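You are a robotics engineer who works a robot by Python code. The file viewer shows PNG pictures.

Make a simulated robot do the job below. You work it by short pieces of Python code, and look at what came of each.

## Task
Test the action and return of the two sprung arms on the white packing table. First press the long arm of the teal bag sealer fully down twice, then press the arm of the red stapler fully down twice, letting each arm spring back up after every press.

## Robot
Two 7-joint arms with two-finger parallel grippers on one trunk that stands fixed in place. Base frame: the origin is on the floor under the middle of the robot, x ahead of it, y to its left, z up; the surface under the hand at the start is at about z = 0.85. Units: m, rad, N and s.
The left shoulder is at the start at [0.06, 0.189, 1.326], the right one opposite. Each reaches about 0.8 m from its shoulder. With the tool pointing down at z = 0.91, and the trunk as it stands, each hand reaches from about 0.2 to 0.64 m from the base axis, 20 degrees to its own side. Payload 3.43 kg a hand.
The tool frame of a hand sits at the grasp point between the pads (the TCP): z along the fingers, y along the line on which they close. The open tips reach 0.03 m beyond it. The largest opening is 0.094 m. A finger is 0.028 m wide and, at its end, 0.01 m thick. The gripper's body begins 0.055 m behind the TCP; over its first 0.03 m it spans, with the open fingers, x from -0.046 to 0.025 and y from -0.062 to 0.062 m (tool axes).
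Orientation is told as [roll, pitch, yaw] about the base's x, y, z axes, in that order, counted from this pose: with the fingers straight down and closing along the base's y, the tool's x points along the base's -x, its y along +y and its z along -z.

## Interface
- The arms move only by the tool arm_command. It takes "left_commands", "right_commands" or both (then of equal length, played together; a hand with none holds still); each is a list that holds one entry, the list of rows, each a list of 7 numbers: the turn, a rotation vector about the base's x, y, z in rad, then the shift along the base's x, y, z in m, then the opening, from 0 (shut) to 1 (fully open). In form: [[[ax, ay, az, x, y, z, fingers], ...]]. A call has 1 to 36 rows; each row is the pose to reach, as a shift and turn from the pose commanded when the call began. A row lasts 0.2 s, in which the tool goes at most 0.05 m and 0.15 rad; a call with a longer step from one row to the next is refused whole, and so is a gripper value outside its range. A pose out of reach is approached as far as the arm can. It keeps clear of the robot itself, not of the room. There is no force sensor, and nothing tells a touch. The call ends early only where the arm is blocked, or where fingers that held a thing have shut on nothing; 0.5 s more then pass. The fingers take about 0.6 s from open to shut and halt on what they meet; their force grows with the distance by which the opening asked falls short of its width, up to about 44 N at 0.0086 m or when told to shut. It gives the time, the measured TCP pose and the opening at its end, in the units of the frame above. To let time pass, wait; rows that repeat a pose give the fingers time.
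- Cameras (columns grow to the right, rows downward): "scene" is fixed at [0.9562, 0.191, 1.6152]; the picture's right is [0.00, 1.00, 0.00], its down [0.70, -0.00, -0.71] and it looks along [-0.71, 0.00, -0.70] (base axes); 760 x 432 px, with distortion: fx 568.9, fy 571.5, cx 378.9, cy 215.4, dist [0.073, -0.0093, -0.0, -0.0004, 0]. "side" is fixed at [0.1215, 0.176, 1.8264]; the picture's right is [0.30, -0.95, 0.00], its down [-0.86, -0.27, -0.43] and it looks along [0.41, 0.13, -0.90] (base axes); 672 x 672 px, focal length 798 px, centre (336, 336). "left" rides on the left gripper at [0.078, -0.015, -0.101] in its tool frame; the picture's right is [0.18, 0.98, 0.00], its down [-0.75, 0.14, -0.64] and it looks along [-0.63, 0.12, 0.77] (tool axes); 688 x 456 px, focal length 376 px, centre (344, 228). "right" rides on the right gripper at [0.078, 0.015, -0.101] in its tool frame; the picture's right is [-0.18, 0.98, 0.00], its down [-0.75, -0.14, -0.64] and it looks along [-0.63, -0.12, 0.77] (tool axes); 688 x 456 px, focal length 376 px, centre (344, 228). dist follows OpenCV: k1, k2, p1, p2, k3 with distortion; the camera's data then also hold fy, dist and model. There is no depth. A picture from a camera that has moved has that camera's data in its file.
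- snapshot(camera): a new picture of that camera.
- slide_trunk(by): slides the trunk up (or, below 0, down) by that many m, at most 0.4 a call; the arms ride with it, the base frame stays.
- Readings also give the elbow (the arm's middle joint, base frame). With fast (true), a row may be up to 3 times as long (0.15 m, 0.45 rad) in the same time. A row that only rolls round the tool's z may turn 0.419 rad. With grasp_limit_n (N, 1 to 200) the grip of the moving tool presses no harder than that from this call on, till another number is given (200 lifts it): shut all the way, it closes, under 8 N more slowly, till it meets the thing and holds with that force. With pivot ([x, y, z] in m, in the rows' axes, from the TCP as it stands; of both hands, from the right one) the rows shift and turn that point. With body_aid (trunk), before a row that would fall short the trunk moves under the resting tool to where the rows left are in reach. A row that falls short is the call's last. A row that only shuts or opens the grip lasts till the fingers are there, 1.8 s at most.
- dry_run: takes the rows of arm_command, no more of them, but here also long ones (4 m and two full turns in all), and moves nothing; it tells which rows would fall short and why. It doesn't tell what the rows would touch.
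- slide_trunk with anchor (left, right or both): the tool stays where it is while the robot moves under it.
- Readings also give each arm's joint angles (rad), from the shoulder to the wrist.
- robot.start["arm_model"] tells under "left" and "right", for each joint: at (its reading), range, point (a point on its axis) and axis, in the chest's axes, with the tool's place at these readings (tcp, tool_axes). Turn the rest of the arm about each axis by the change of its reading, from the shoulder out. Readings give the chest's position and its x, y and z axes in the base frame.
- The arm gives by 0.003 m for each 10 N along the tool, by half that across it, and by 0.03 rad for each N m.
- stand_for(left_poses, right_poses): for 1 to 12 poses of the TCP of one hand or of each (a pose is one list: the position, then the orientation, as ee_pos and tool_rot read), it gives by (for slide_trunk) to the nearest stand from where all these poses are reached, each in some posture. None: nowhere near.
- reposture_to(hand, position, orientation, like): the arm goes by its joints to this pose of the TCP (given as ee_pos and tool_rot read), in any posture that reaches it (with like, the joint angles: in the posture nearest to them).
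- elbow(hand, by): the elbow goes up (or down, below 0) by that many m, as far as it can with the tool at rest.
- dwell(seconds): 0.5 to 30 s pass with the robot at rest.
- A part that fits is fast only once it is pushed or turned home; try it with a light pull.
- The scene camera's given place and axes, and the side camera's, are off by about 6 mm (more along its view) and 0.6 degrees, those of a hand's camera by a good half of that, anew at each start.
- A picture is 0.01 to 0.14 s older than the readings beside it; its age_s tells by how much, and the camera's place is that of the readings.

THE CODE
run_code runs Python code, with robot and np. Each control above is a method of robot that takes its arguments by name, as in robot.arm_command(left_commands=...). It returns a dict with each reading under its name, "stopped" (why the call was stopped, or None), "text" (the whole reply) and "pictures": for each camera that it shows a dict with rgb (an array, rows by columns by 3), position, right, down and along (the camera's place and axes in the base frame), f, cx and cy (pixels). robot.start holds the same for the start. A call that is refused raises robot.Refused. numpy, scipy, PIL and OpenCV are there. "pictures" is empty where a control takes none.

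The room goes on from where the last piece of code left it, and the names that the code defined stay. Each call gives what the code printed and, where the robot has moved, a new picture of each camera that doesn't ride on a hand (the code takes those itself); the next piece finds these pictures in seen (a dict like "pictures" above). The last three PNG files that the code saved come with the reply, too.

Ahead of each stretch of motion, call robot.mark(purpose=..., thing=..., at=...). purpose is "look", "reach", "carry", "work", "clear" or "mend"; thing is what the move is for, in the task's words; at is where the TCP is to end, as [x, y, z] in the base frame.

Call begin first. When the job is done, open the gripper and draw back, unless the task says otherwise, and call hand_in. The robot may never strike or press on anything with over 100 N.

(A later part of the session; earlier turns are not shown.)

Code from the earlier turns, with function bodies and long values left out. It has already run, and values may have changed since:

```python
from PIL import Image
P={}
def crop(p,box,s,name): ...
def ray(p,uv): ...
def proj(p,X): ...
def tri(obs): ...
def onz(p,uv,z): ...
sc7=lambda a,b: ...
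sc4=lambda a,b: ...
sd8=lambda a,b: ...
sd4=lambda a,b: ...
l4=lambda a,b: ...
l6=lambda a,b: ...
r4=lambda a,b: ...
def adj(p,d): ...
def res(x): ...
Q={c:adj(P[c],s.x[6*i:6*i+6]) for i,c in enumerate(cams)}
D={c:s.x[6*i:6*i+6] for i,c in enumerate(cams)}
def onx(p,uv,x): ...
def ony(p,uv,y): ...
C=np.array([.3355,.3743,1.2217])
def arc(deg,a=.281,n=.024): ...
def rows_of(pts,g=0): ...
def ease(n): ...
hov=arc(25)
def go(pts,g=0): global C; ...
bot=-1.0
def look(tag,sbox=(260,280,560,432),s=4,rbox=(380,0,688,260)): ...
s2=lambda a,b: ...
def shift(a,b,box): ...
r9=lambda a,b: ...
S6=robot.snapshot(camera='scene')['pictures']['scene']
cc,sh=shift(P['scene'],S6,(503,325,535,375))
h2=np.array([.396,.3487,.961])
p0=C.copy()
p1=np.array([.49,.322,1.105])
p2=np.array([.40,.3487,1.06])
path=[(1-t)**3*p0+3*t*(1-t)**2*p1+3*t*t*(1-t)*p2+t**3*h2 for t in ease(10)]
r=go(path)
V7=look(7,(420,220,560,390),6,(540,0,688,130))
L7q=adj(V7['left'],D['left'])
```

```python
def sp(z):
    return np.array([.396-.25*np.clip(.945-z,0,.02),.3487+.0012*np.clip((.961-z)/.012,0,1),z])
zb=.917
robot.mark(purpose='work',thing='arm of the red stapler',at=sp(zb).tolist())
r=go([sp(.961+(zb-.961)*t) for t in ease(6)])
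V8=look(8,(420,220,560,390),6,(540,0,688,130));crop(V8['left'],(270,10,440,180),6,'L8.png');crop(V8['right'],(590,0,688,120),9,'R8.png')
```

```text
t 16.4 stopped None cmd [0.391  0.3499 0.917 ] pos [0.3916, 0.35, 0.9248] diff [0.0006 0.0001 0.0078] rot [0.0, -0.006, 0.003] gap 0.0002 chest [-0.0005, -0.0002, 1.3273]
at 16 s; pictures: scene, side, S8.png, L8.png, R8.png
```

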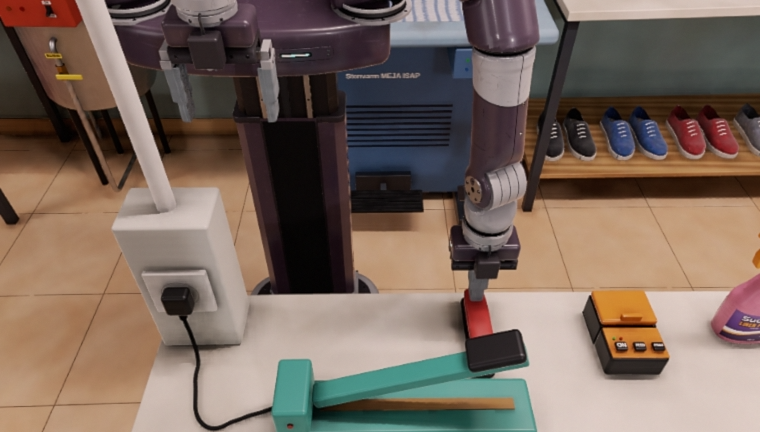

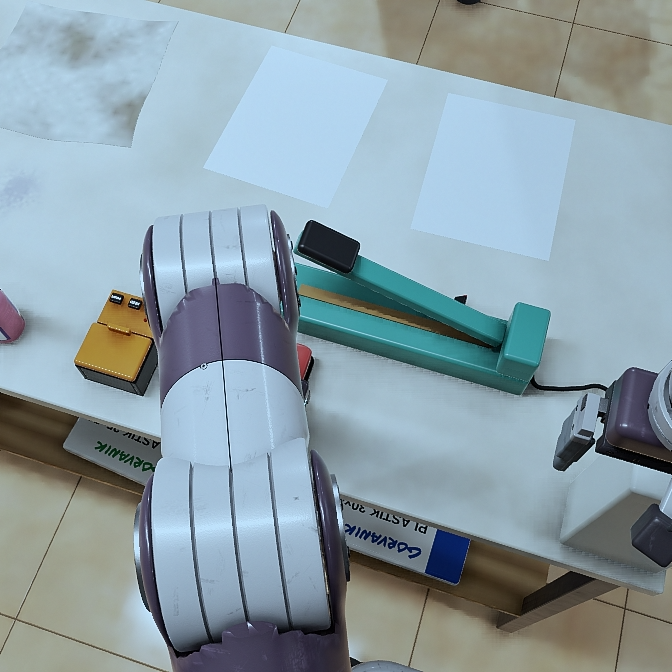

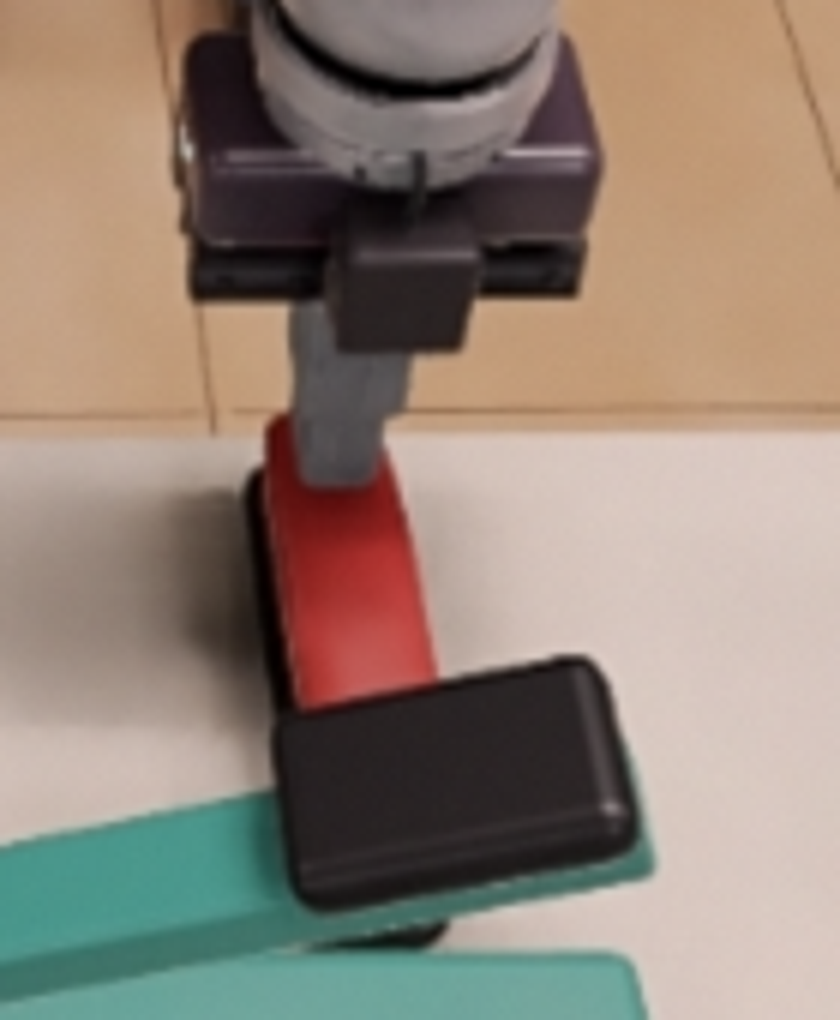

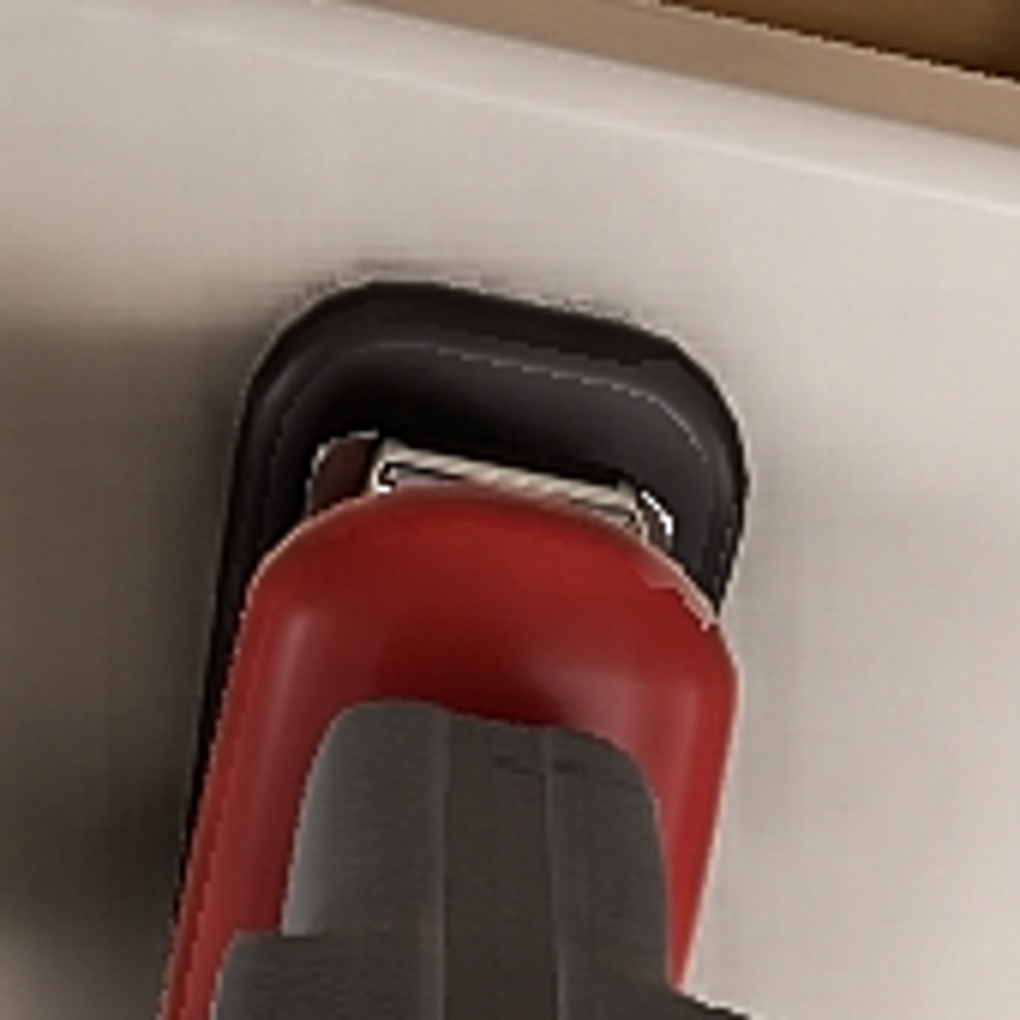

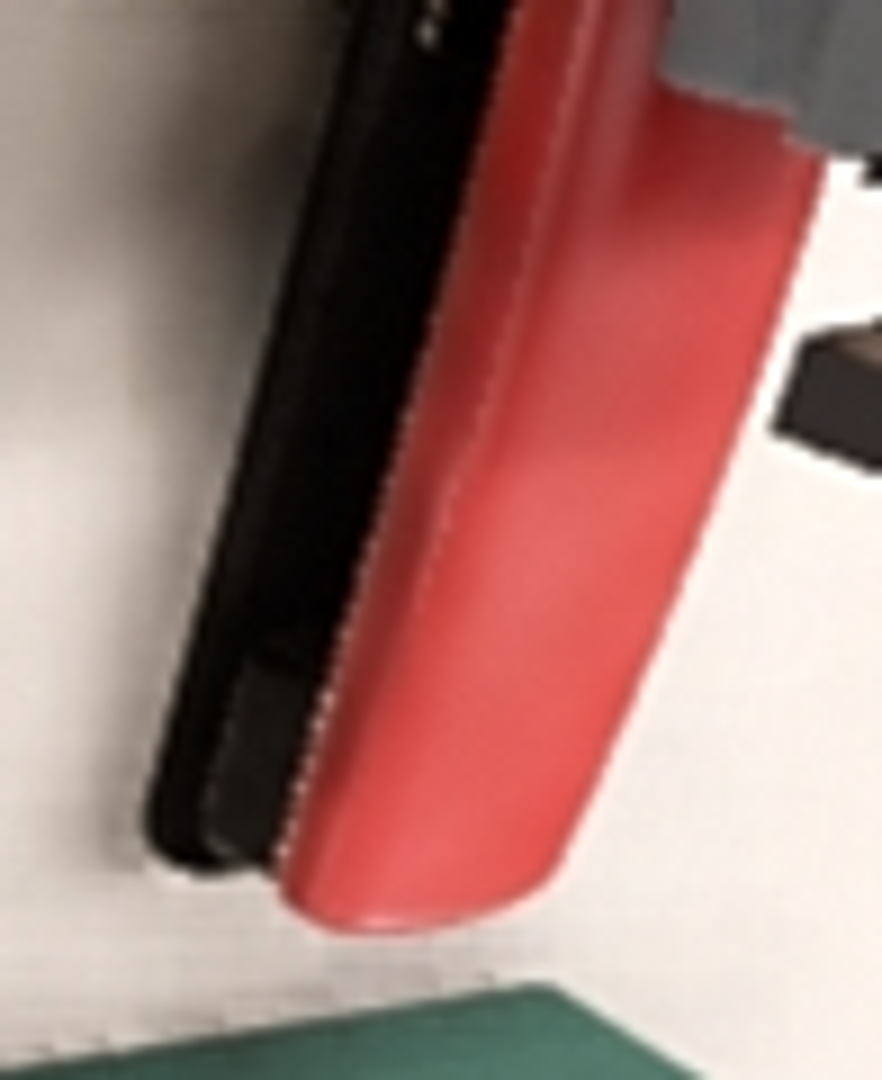

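```python
zb=.911
robot.mark(purpose='work',thing='arm of the red stapler',at=sp(zb).tolist())
r=go([sp(.914),sp(zb)])
V9=look(9,(420,220,560,390),6,(540,0,688,130));crop(V9['left'],(270,10,440,180),6,'L9.png');crop(V9['right'],(590,0,688,120),9,'R9.png')
print('hand',shift(V8['scene'],V9['scene'],(450,255,520,290)))
```

```text
t 17.1 stopped None cmd [0.391  0.3499 0.911 ] pos [0.3914, 0.3499, 0.9245] diff [0.0004 0.     0.0135] rot [0.003, -0.014, 0.002] gap 0.0002 chest [-0.0029, -0.0015, 1.3264]
hand (0.996, array([-0.23, -0.35]))
at 17 s; pictures: scene, side, S9.png, L9.png, R9.png
```

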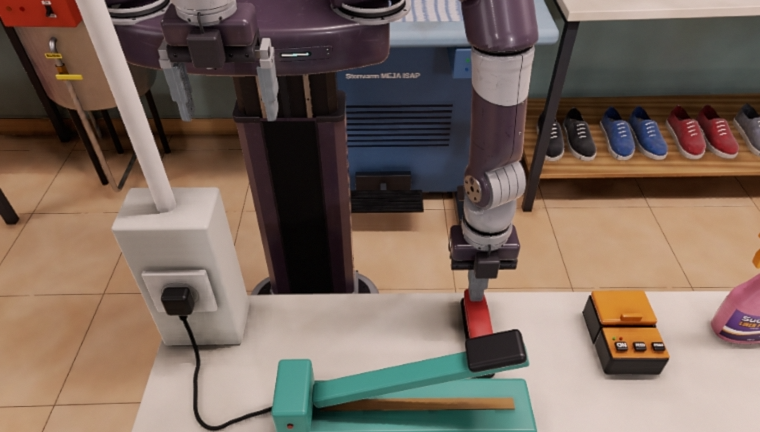

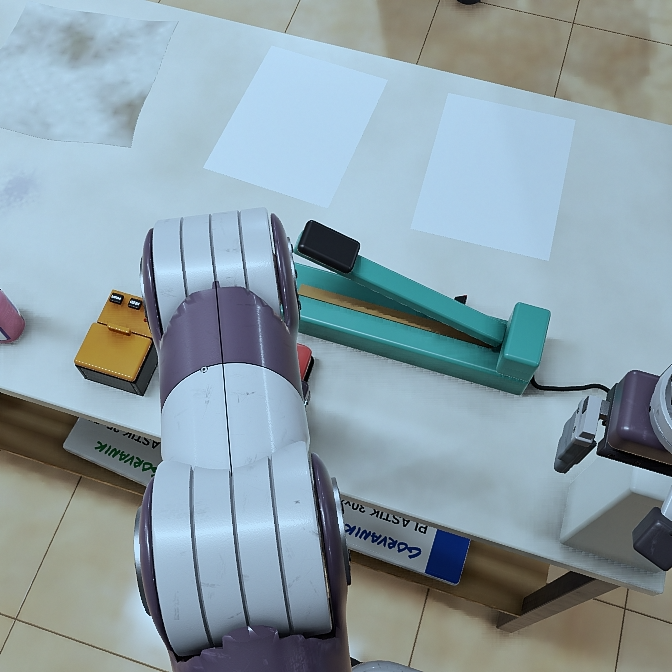

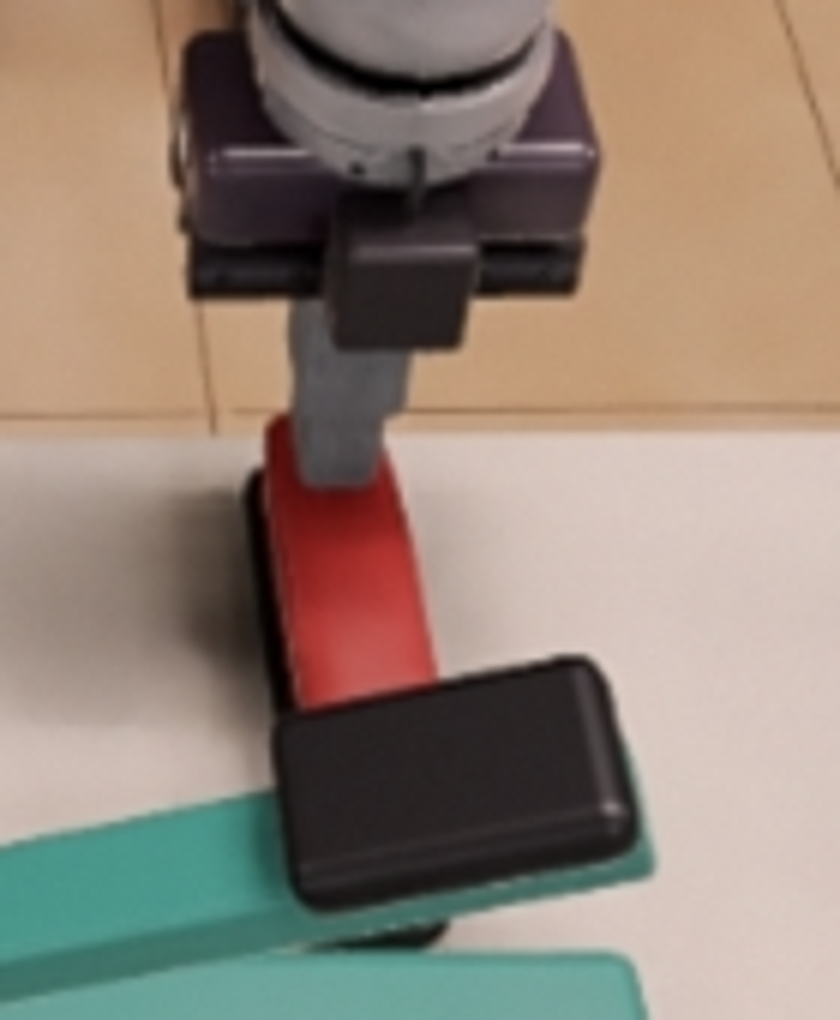

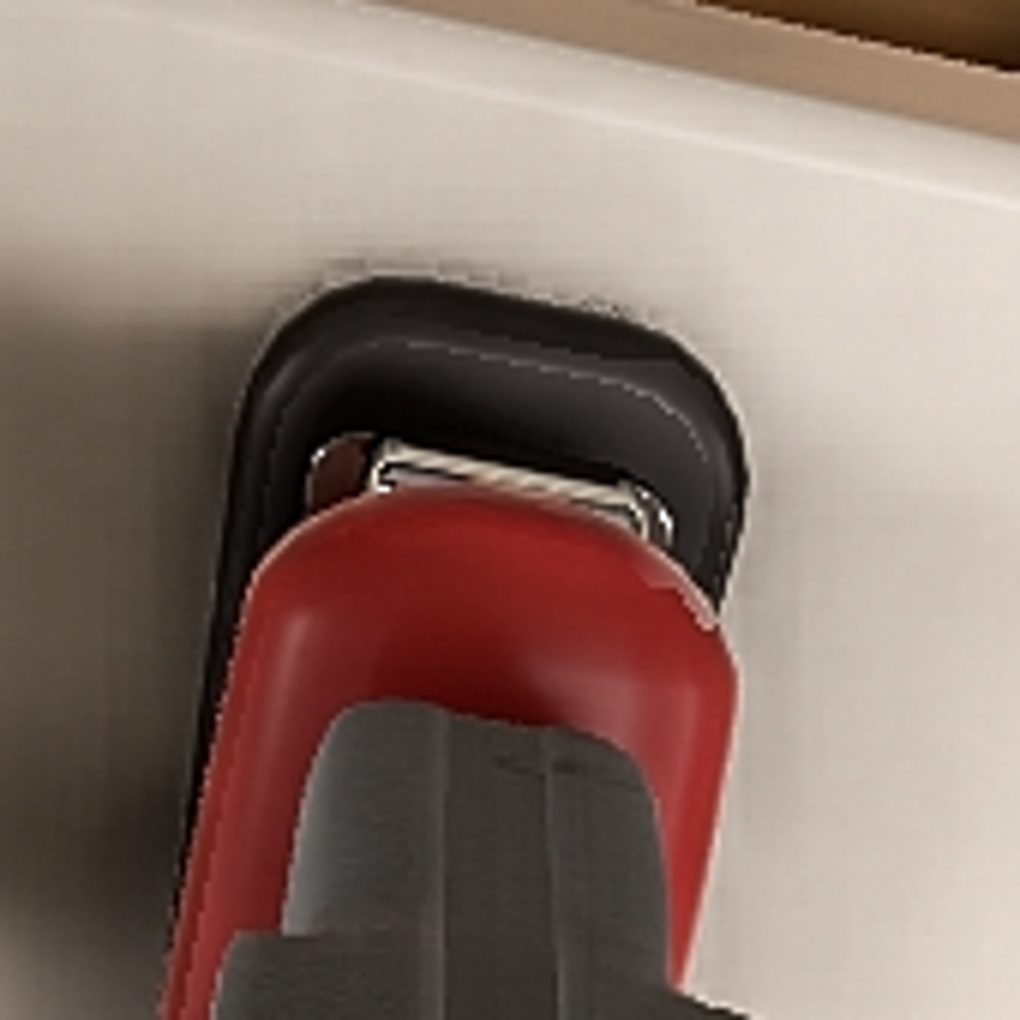

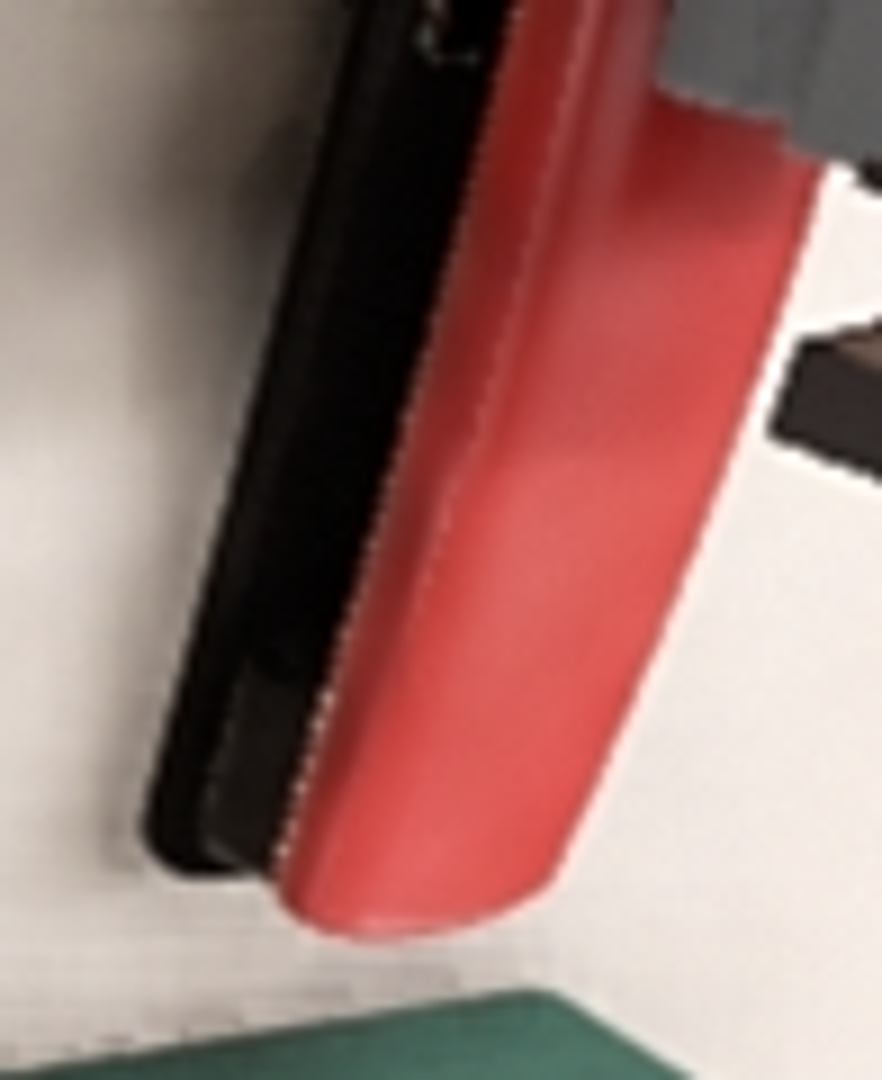

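```python
R9q=adj(V9['right'],D['right']);L9q=adj(V9['left'],D['left'])
print('base edge',[onz(R9q,r9(*a),.852) for a in[(355,0),(140,820)]],[onz(Q['right'],r9(*a),.852) for a in[(352,0),(140,810)]])
print('red lower edge',[ony(R9q,r9(*a),.333) for a in[(518,0),(412,400),(275,880)]])
a7=lambda a,b:(290+a/6,10+b/6);a9=lambda a,b:(270+a/6,10+b/6)
print('anvil corner',tri([(L7q,a7(250,245)),(L9q,a9(318,455)),(Q['left'],l6(280,160))]))
for z in(.86,.865,.87,.875,.88,.885):
    print(z,'mag up',onz(L7q,a7(303,283),z),onz(L7q,a7(540,327),z),'mag down',onz(L9q,a9(383,440),z),onz(L9q,a9(640,490),z))
im=V9['right']['rgb'].astype(float)/255
Image.fromarray((im**.45*255).astype('uint8')).crop((590,0,688,120)).resize((882,1080),Image.BICUBIC).save('R9g.png')
crop(seen['side'],(285,335,335,425),10,'D9.png')
```

```text
base edge [array([0.3994, 0.3296, 0.852 ]), array([0.5037, 0.3293, 0.852 ])] [array([0.4   , 0.3302, 0.852 ]), array([0.5024, 0.3298, 0.852 ])]
red lower edge [array([0.3961, 0.333 , 0.8773]), array([0.4404, 0.333 , 0.8789]), array([0.5028, 0.333 , 0.8791])]
anvil corner (array([0.3725, 0.3356, 0.8618]), [array([0.6, 1.2]), array([ 1.4, -1.1]), array([-0.8, -0.1])])
0.86 mag up [0.3746 0.3401 0.86  ] [0.3743 0.3604 0.86  ] mag down [0.3719 0.3394 0.86  ] [0.3719 0.358  0.86  ]
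0.865 mag up [0.3733 0.3399 0.865 ] [0.373  0.3597 0.865 ] mag down [0.3701 0.3392 0.865 ] [0.3701 0.3572 0.865 ]
0.87 mag up [0.3719 0.3397 0.87  ] [0.3716 0.359  0.87  ] mag down [0.3683 0.339  0.87  ] [0.3683 0.3564 0.87  ]
0.875 mag up [0.3705 0.3395 0.875 ] [0.3703 0.3583 0.875 ] mag down [0.3665 0.3388 0.875 ] [0.3665 0.3556 0.875 ]
0.88 mag up [0.3692 0.3393 0.88  ] [0.3689 0.3576 0.88  ] mag down [0.3647 0.3386 0.88  ] [0.3647 0.3548 0.88  ]
0.885 mag up [0.3678 0.3391 0.885 ] [0.3676 0.3569 0.885 ] mag down [0.3629 0.3384 0.885 ] [0.3629 0.3541 0.885 ]
at 17 s; pictures: R9g.png, D9.png
```

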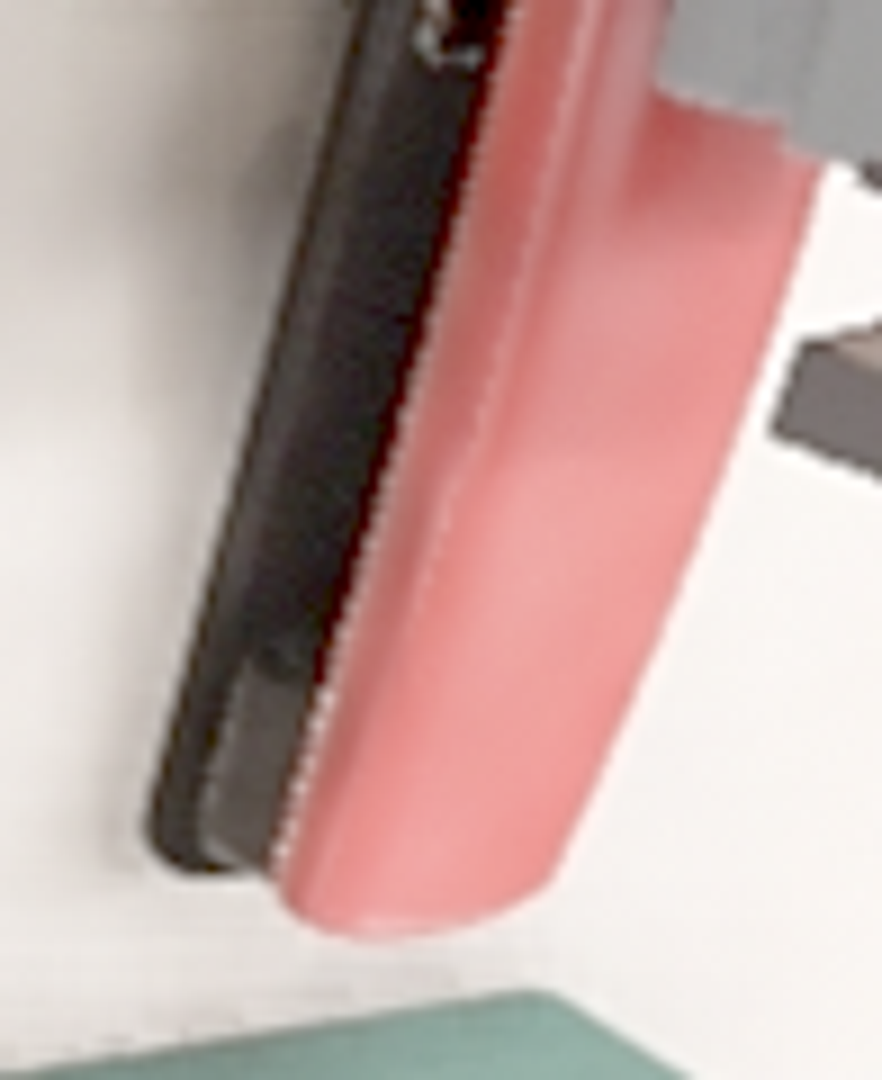

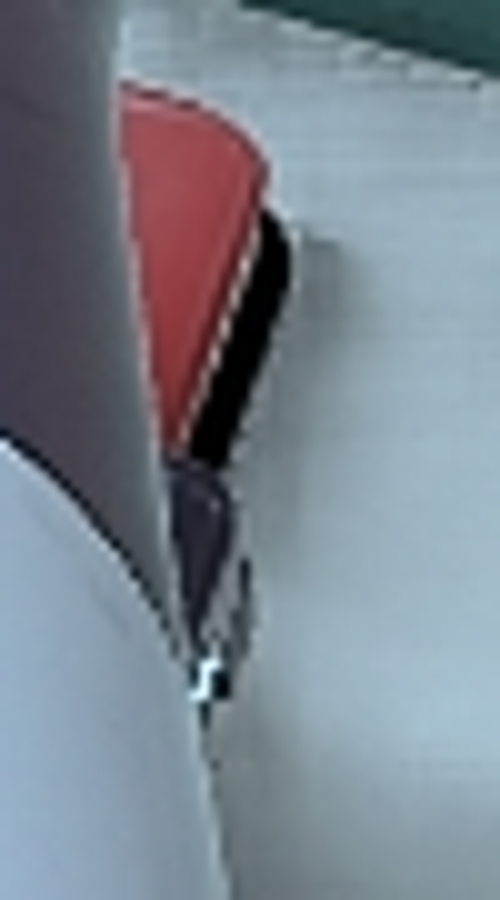

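```python
def sp2(z):
    p=sp(z);p[1]=.3499;return p
robot.mark(purpose='work',thing='arm of the red stapler',at=sp2(.961).tolist())
r=go([sp2(zb+(.961-zb)*t) for t in ease(5)])
V10=look(10,(420,220,560,390),6,(540,0,688,130));crop(V10['left'],(290,10,420,180),6,'L10.png');crop(V10['right'],(590,0,688,120),9,'R10.png')
print('nose vs before',shift(V7['scene'],V10['scene'],(458,276,471,300)))
```

```text
t 18.3 stopped None cmd [0.396  0.3499 0.961 ] pos [0.3962, 0.3489, 0.9614] diff [ 0.0002 -0.001   0.0004] rot [-0.002, 0.002, 0.002] gap 0.0002 chest [0.0012, 0.001, 1.3263]
nose vs before (0.997, array([0.02, 0.02]))
at 18 s; pictures: scene, side, S10.png, L10.png, R10.png
```

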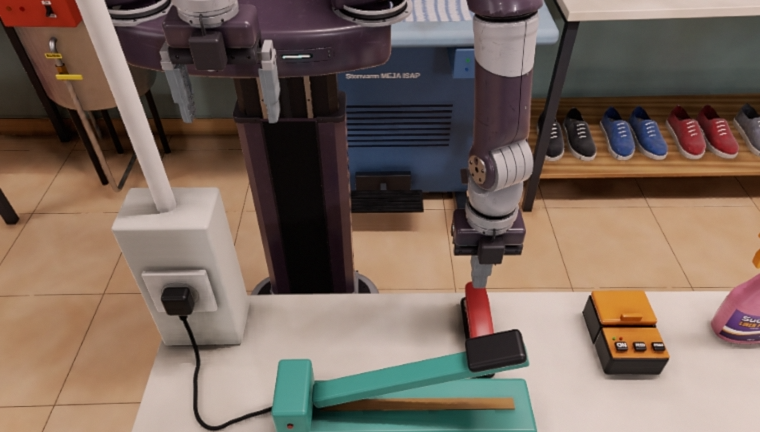

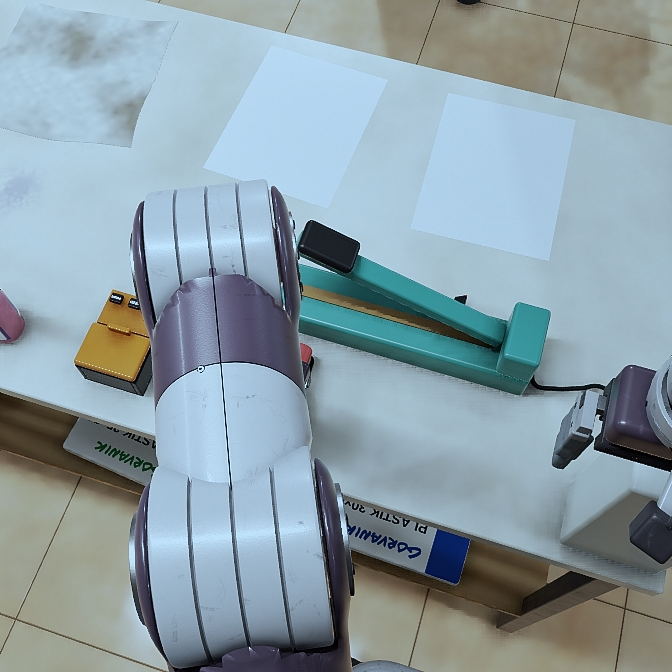

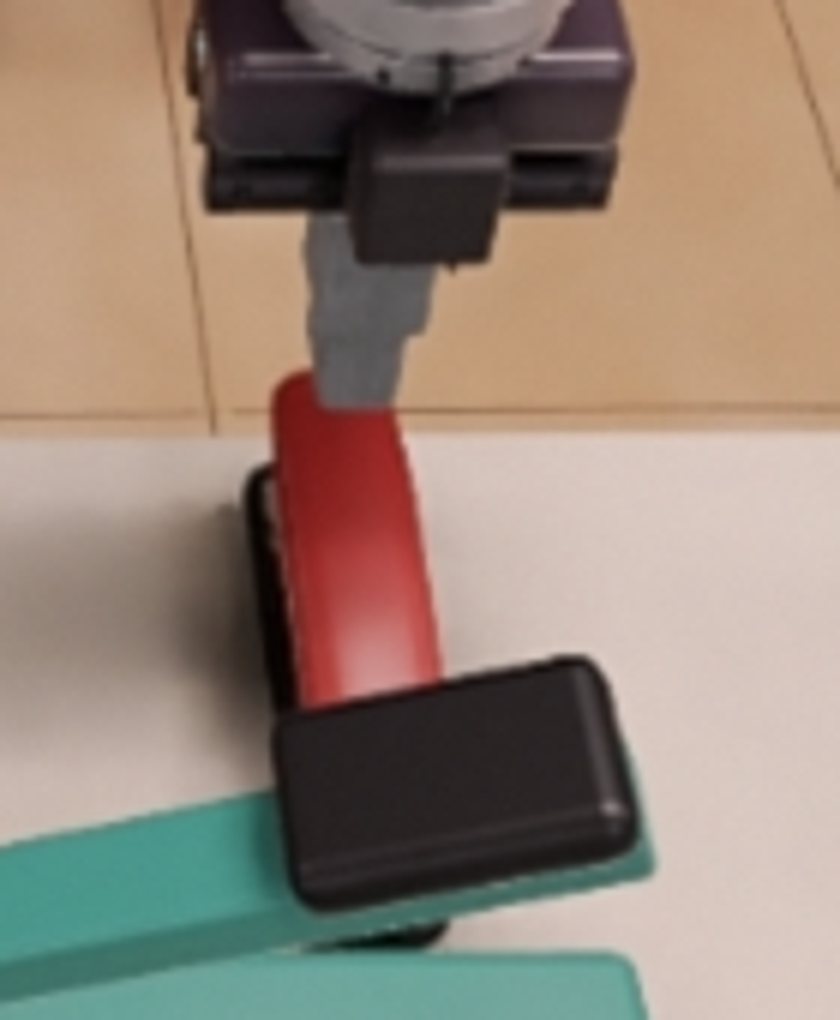

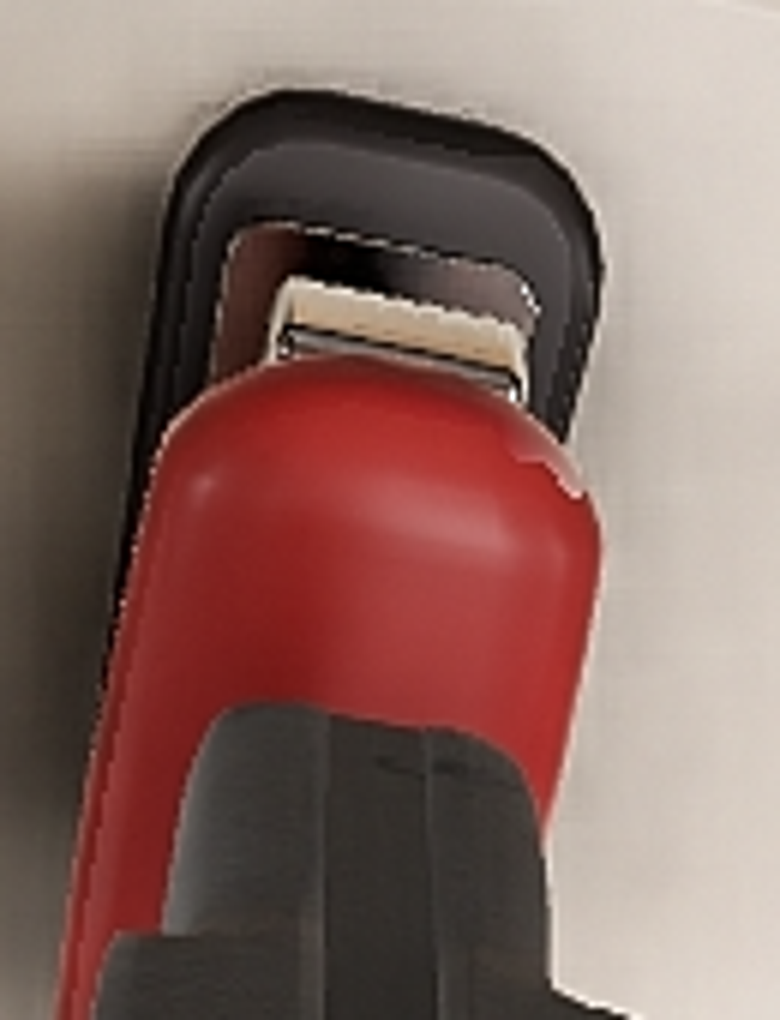

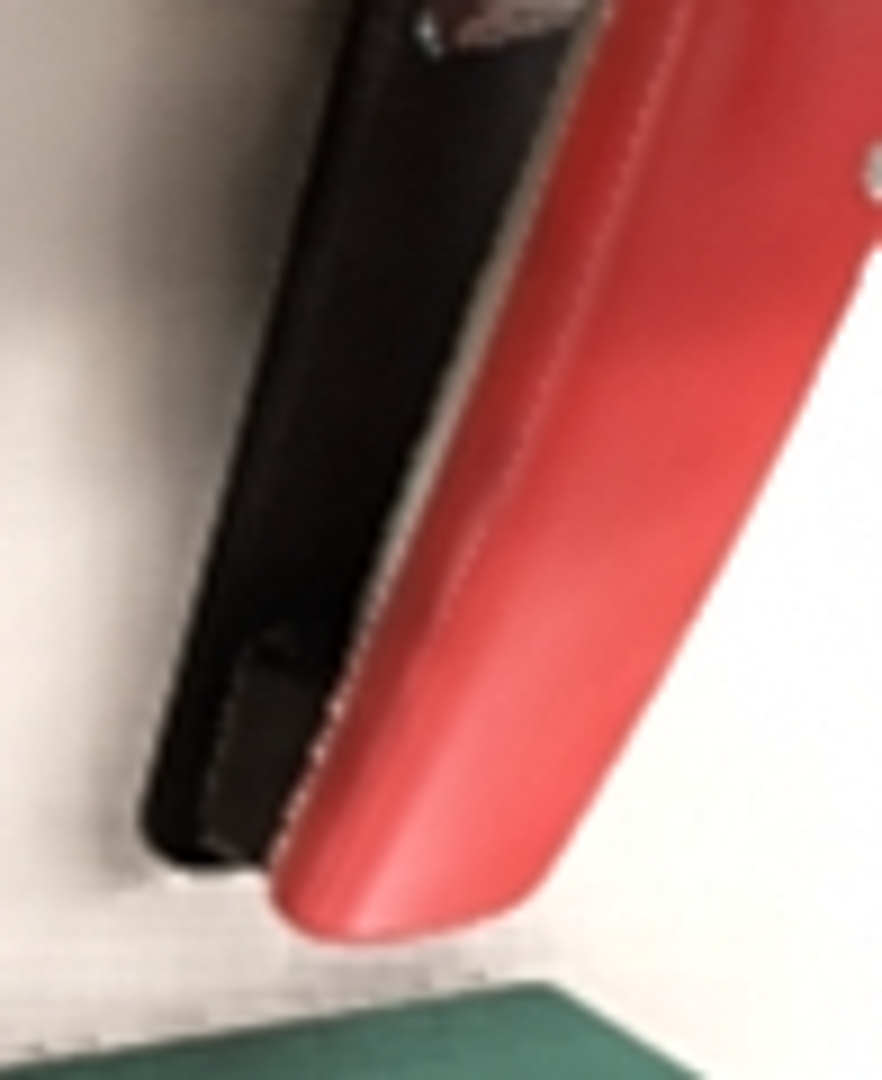

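```python
zb=.912
robot.mark(purpose='work',thing='arm of the red stapler',at=sp2(zb).tolist())
r=go([sp2(.961+(zb-.961)*t) for t in ease(6)])
V11=look(11,(420,220,560,390),6,(540,0,688,130));crop(V11['left'],(270,10,440,180),4,'L11.png')
print('nose vs first bottom',shift(V9['scene'],V11['scene'],(456,282,468,312)))
```

```text
t 19.8 stopped None cmd [0.391  0.3499 0.912 ] pos [0.3891, 0.349, 0.9239] diff [-0.0019 -0.0009  0.0119] rot [0.002, -0.011, 0.002] gap 0.0002 chest [-0.0009, -0.0011, 1.3267]
nose vs first bottom (1.0, array([-0.02,  0.03]))
at 20 s; pictures: scene, side, S11.png, R11.png, L11.png
```

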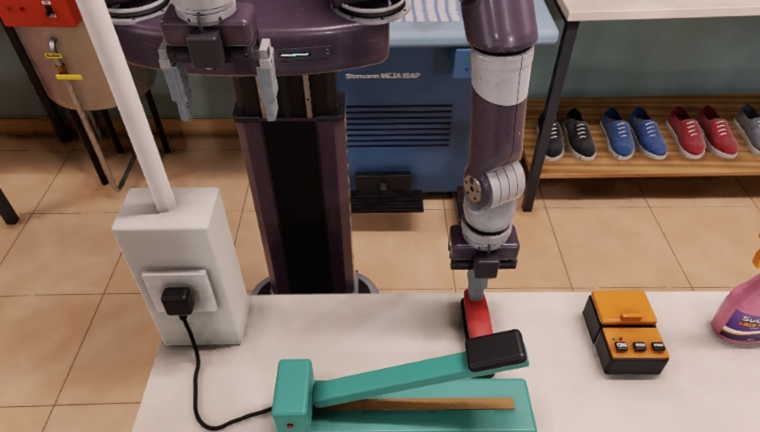

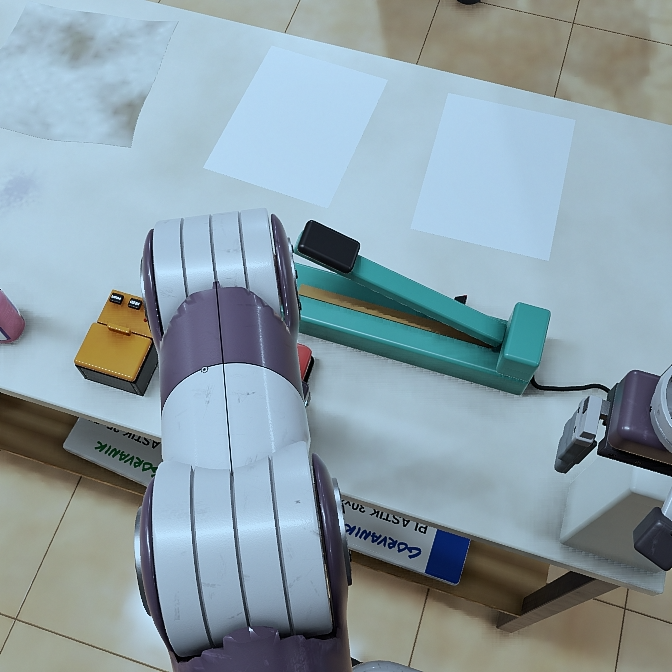

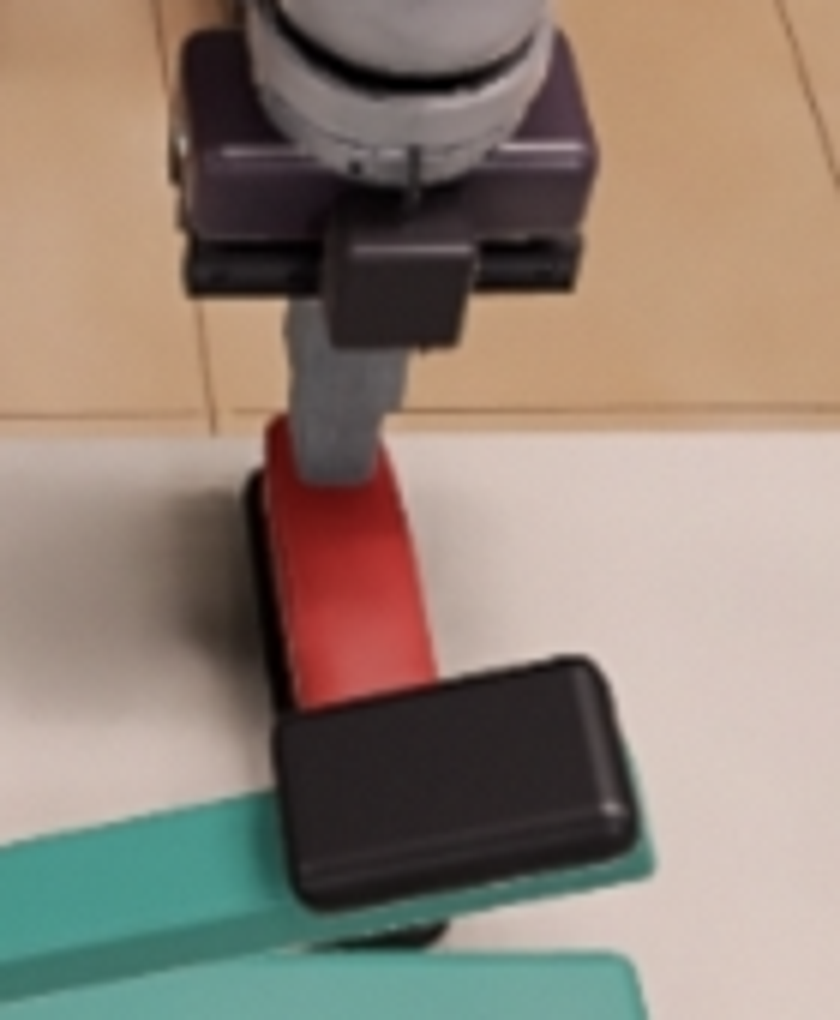

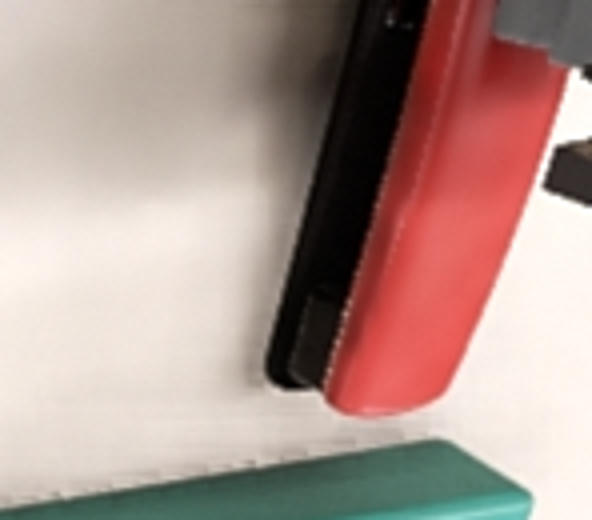

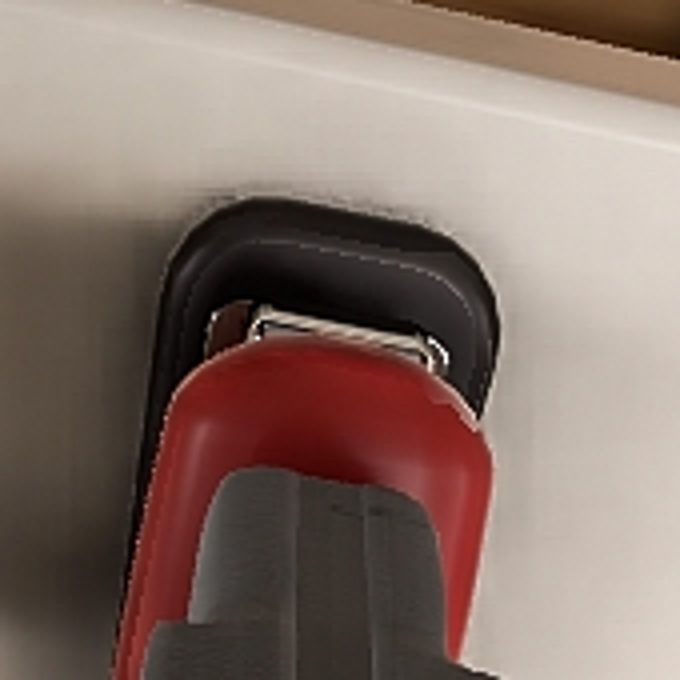

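```python
pts=[sp2(z) for z in(.918,.93,.946,.968)]+[np.array(p) for p in[(.394,.35,.997),(.389,.351,1.03),(.381,.353,1.063),(.372,.355,1.092),(.364,.357,1.112),(.36,.358,1.12)]]
g=[0,0,0,0,.15,.4,.65,.85,1,1]
robot.mark(purpose='clear',thing='arm of the red stapler',at=pts[-1].tolist())
r=go(pts,g)
V12=look(12,(260,260,560,432))
for n,b in dict(stapler=(455,276,497,332),pad=(465,325,535,375),block=(270,355,315,430),orange=(580,285,675,380)).items():print(n,shift(P['scene'],V12['scene'],b))
```

```text
t 22.2 stopped None cmd [0.36  0.358 1.12 ] pos [0.3569, 0.357, 1.1219] diff [-0.0031 -0.001   0.0019] rot [0.0, 0.001, 0.002] gap 0.0942 chest [0.0019, 0.0029, 1.3268]
stapler (0.98, array([-0.2 ,  0.08]))
pad (1.0, array([0.01, 0.01]))
block (0.999, array([-0.,  0.]))
orange (1.0, array([0., 0.]))
at 22 s; pictures: scene, side, L12.png, S12.png, R12.png
```

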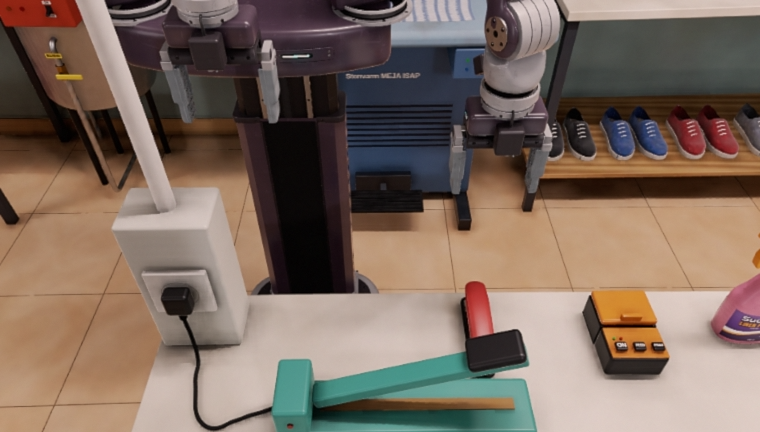

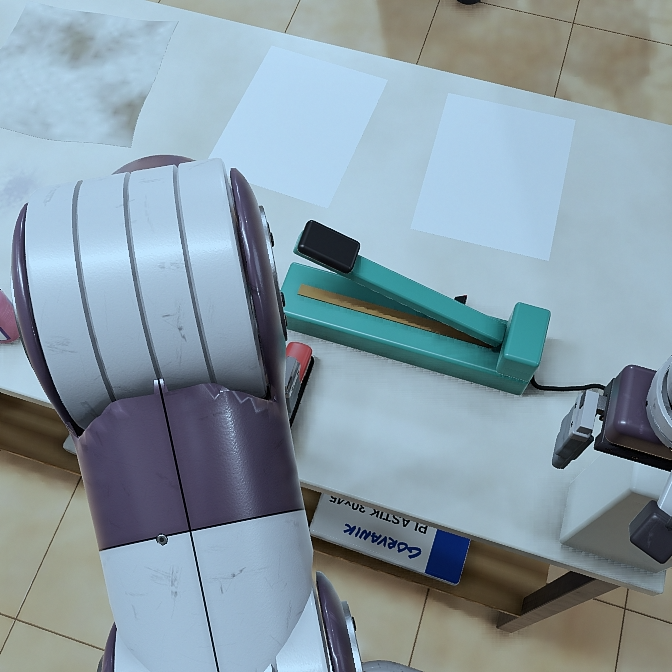

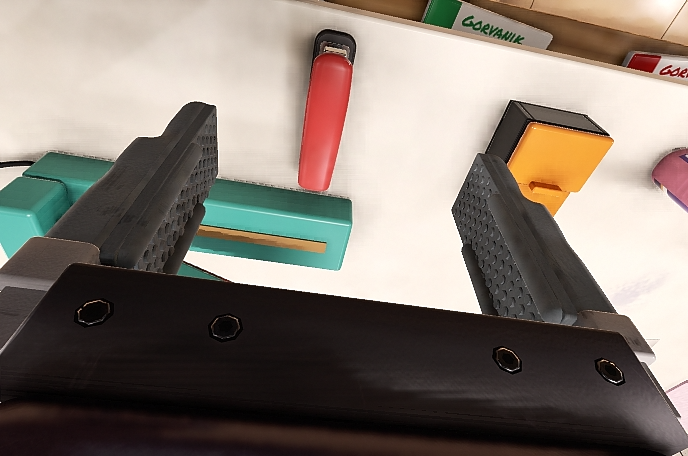

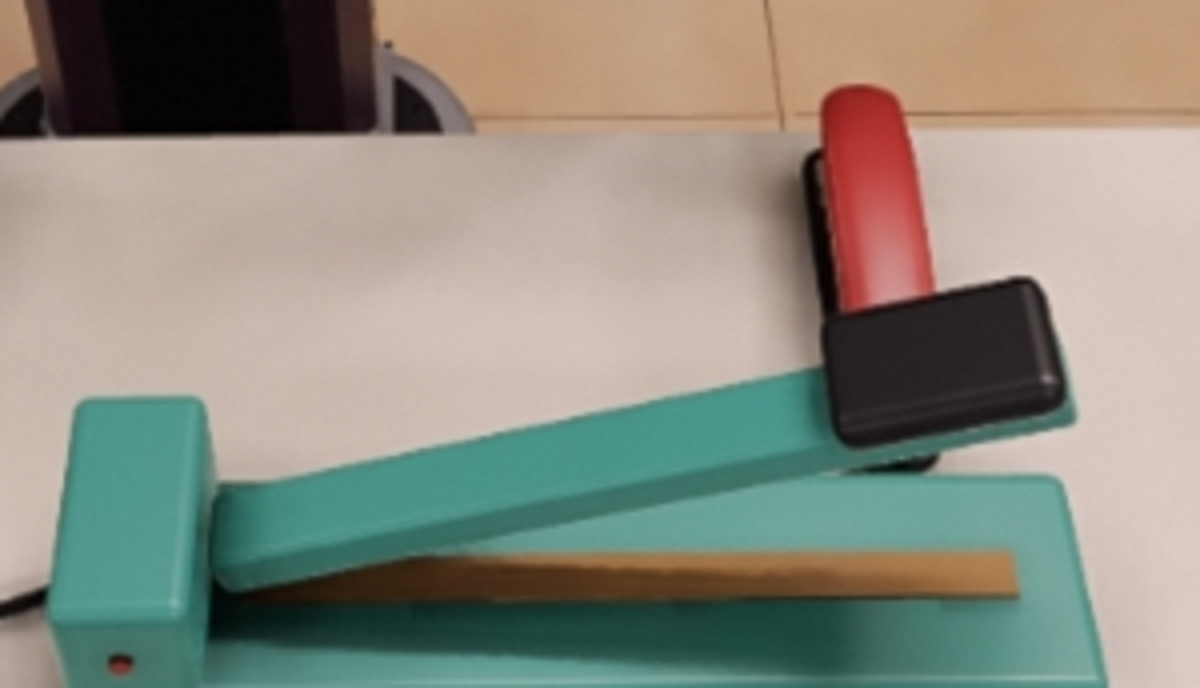

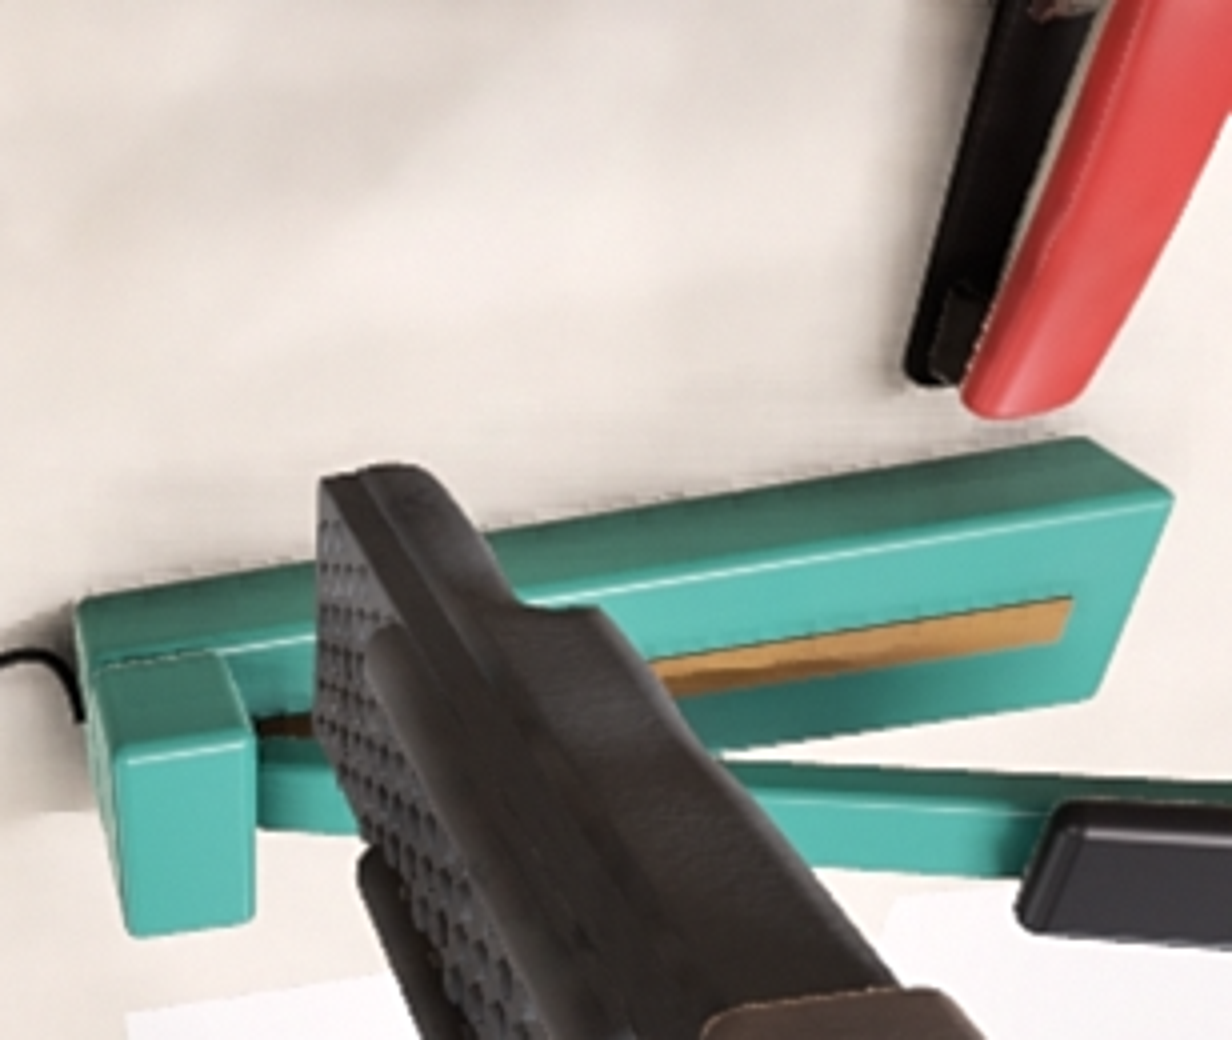

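Request:
hand_in()

```text
Handed in.
```

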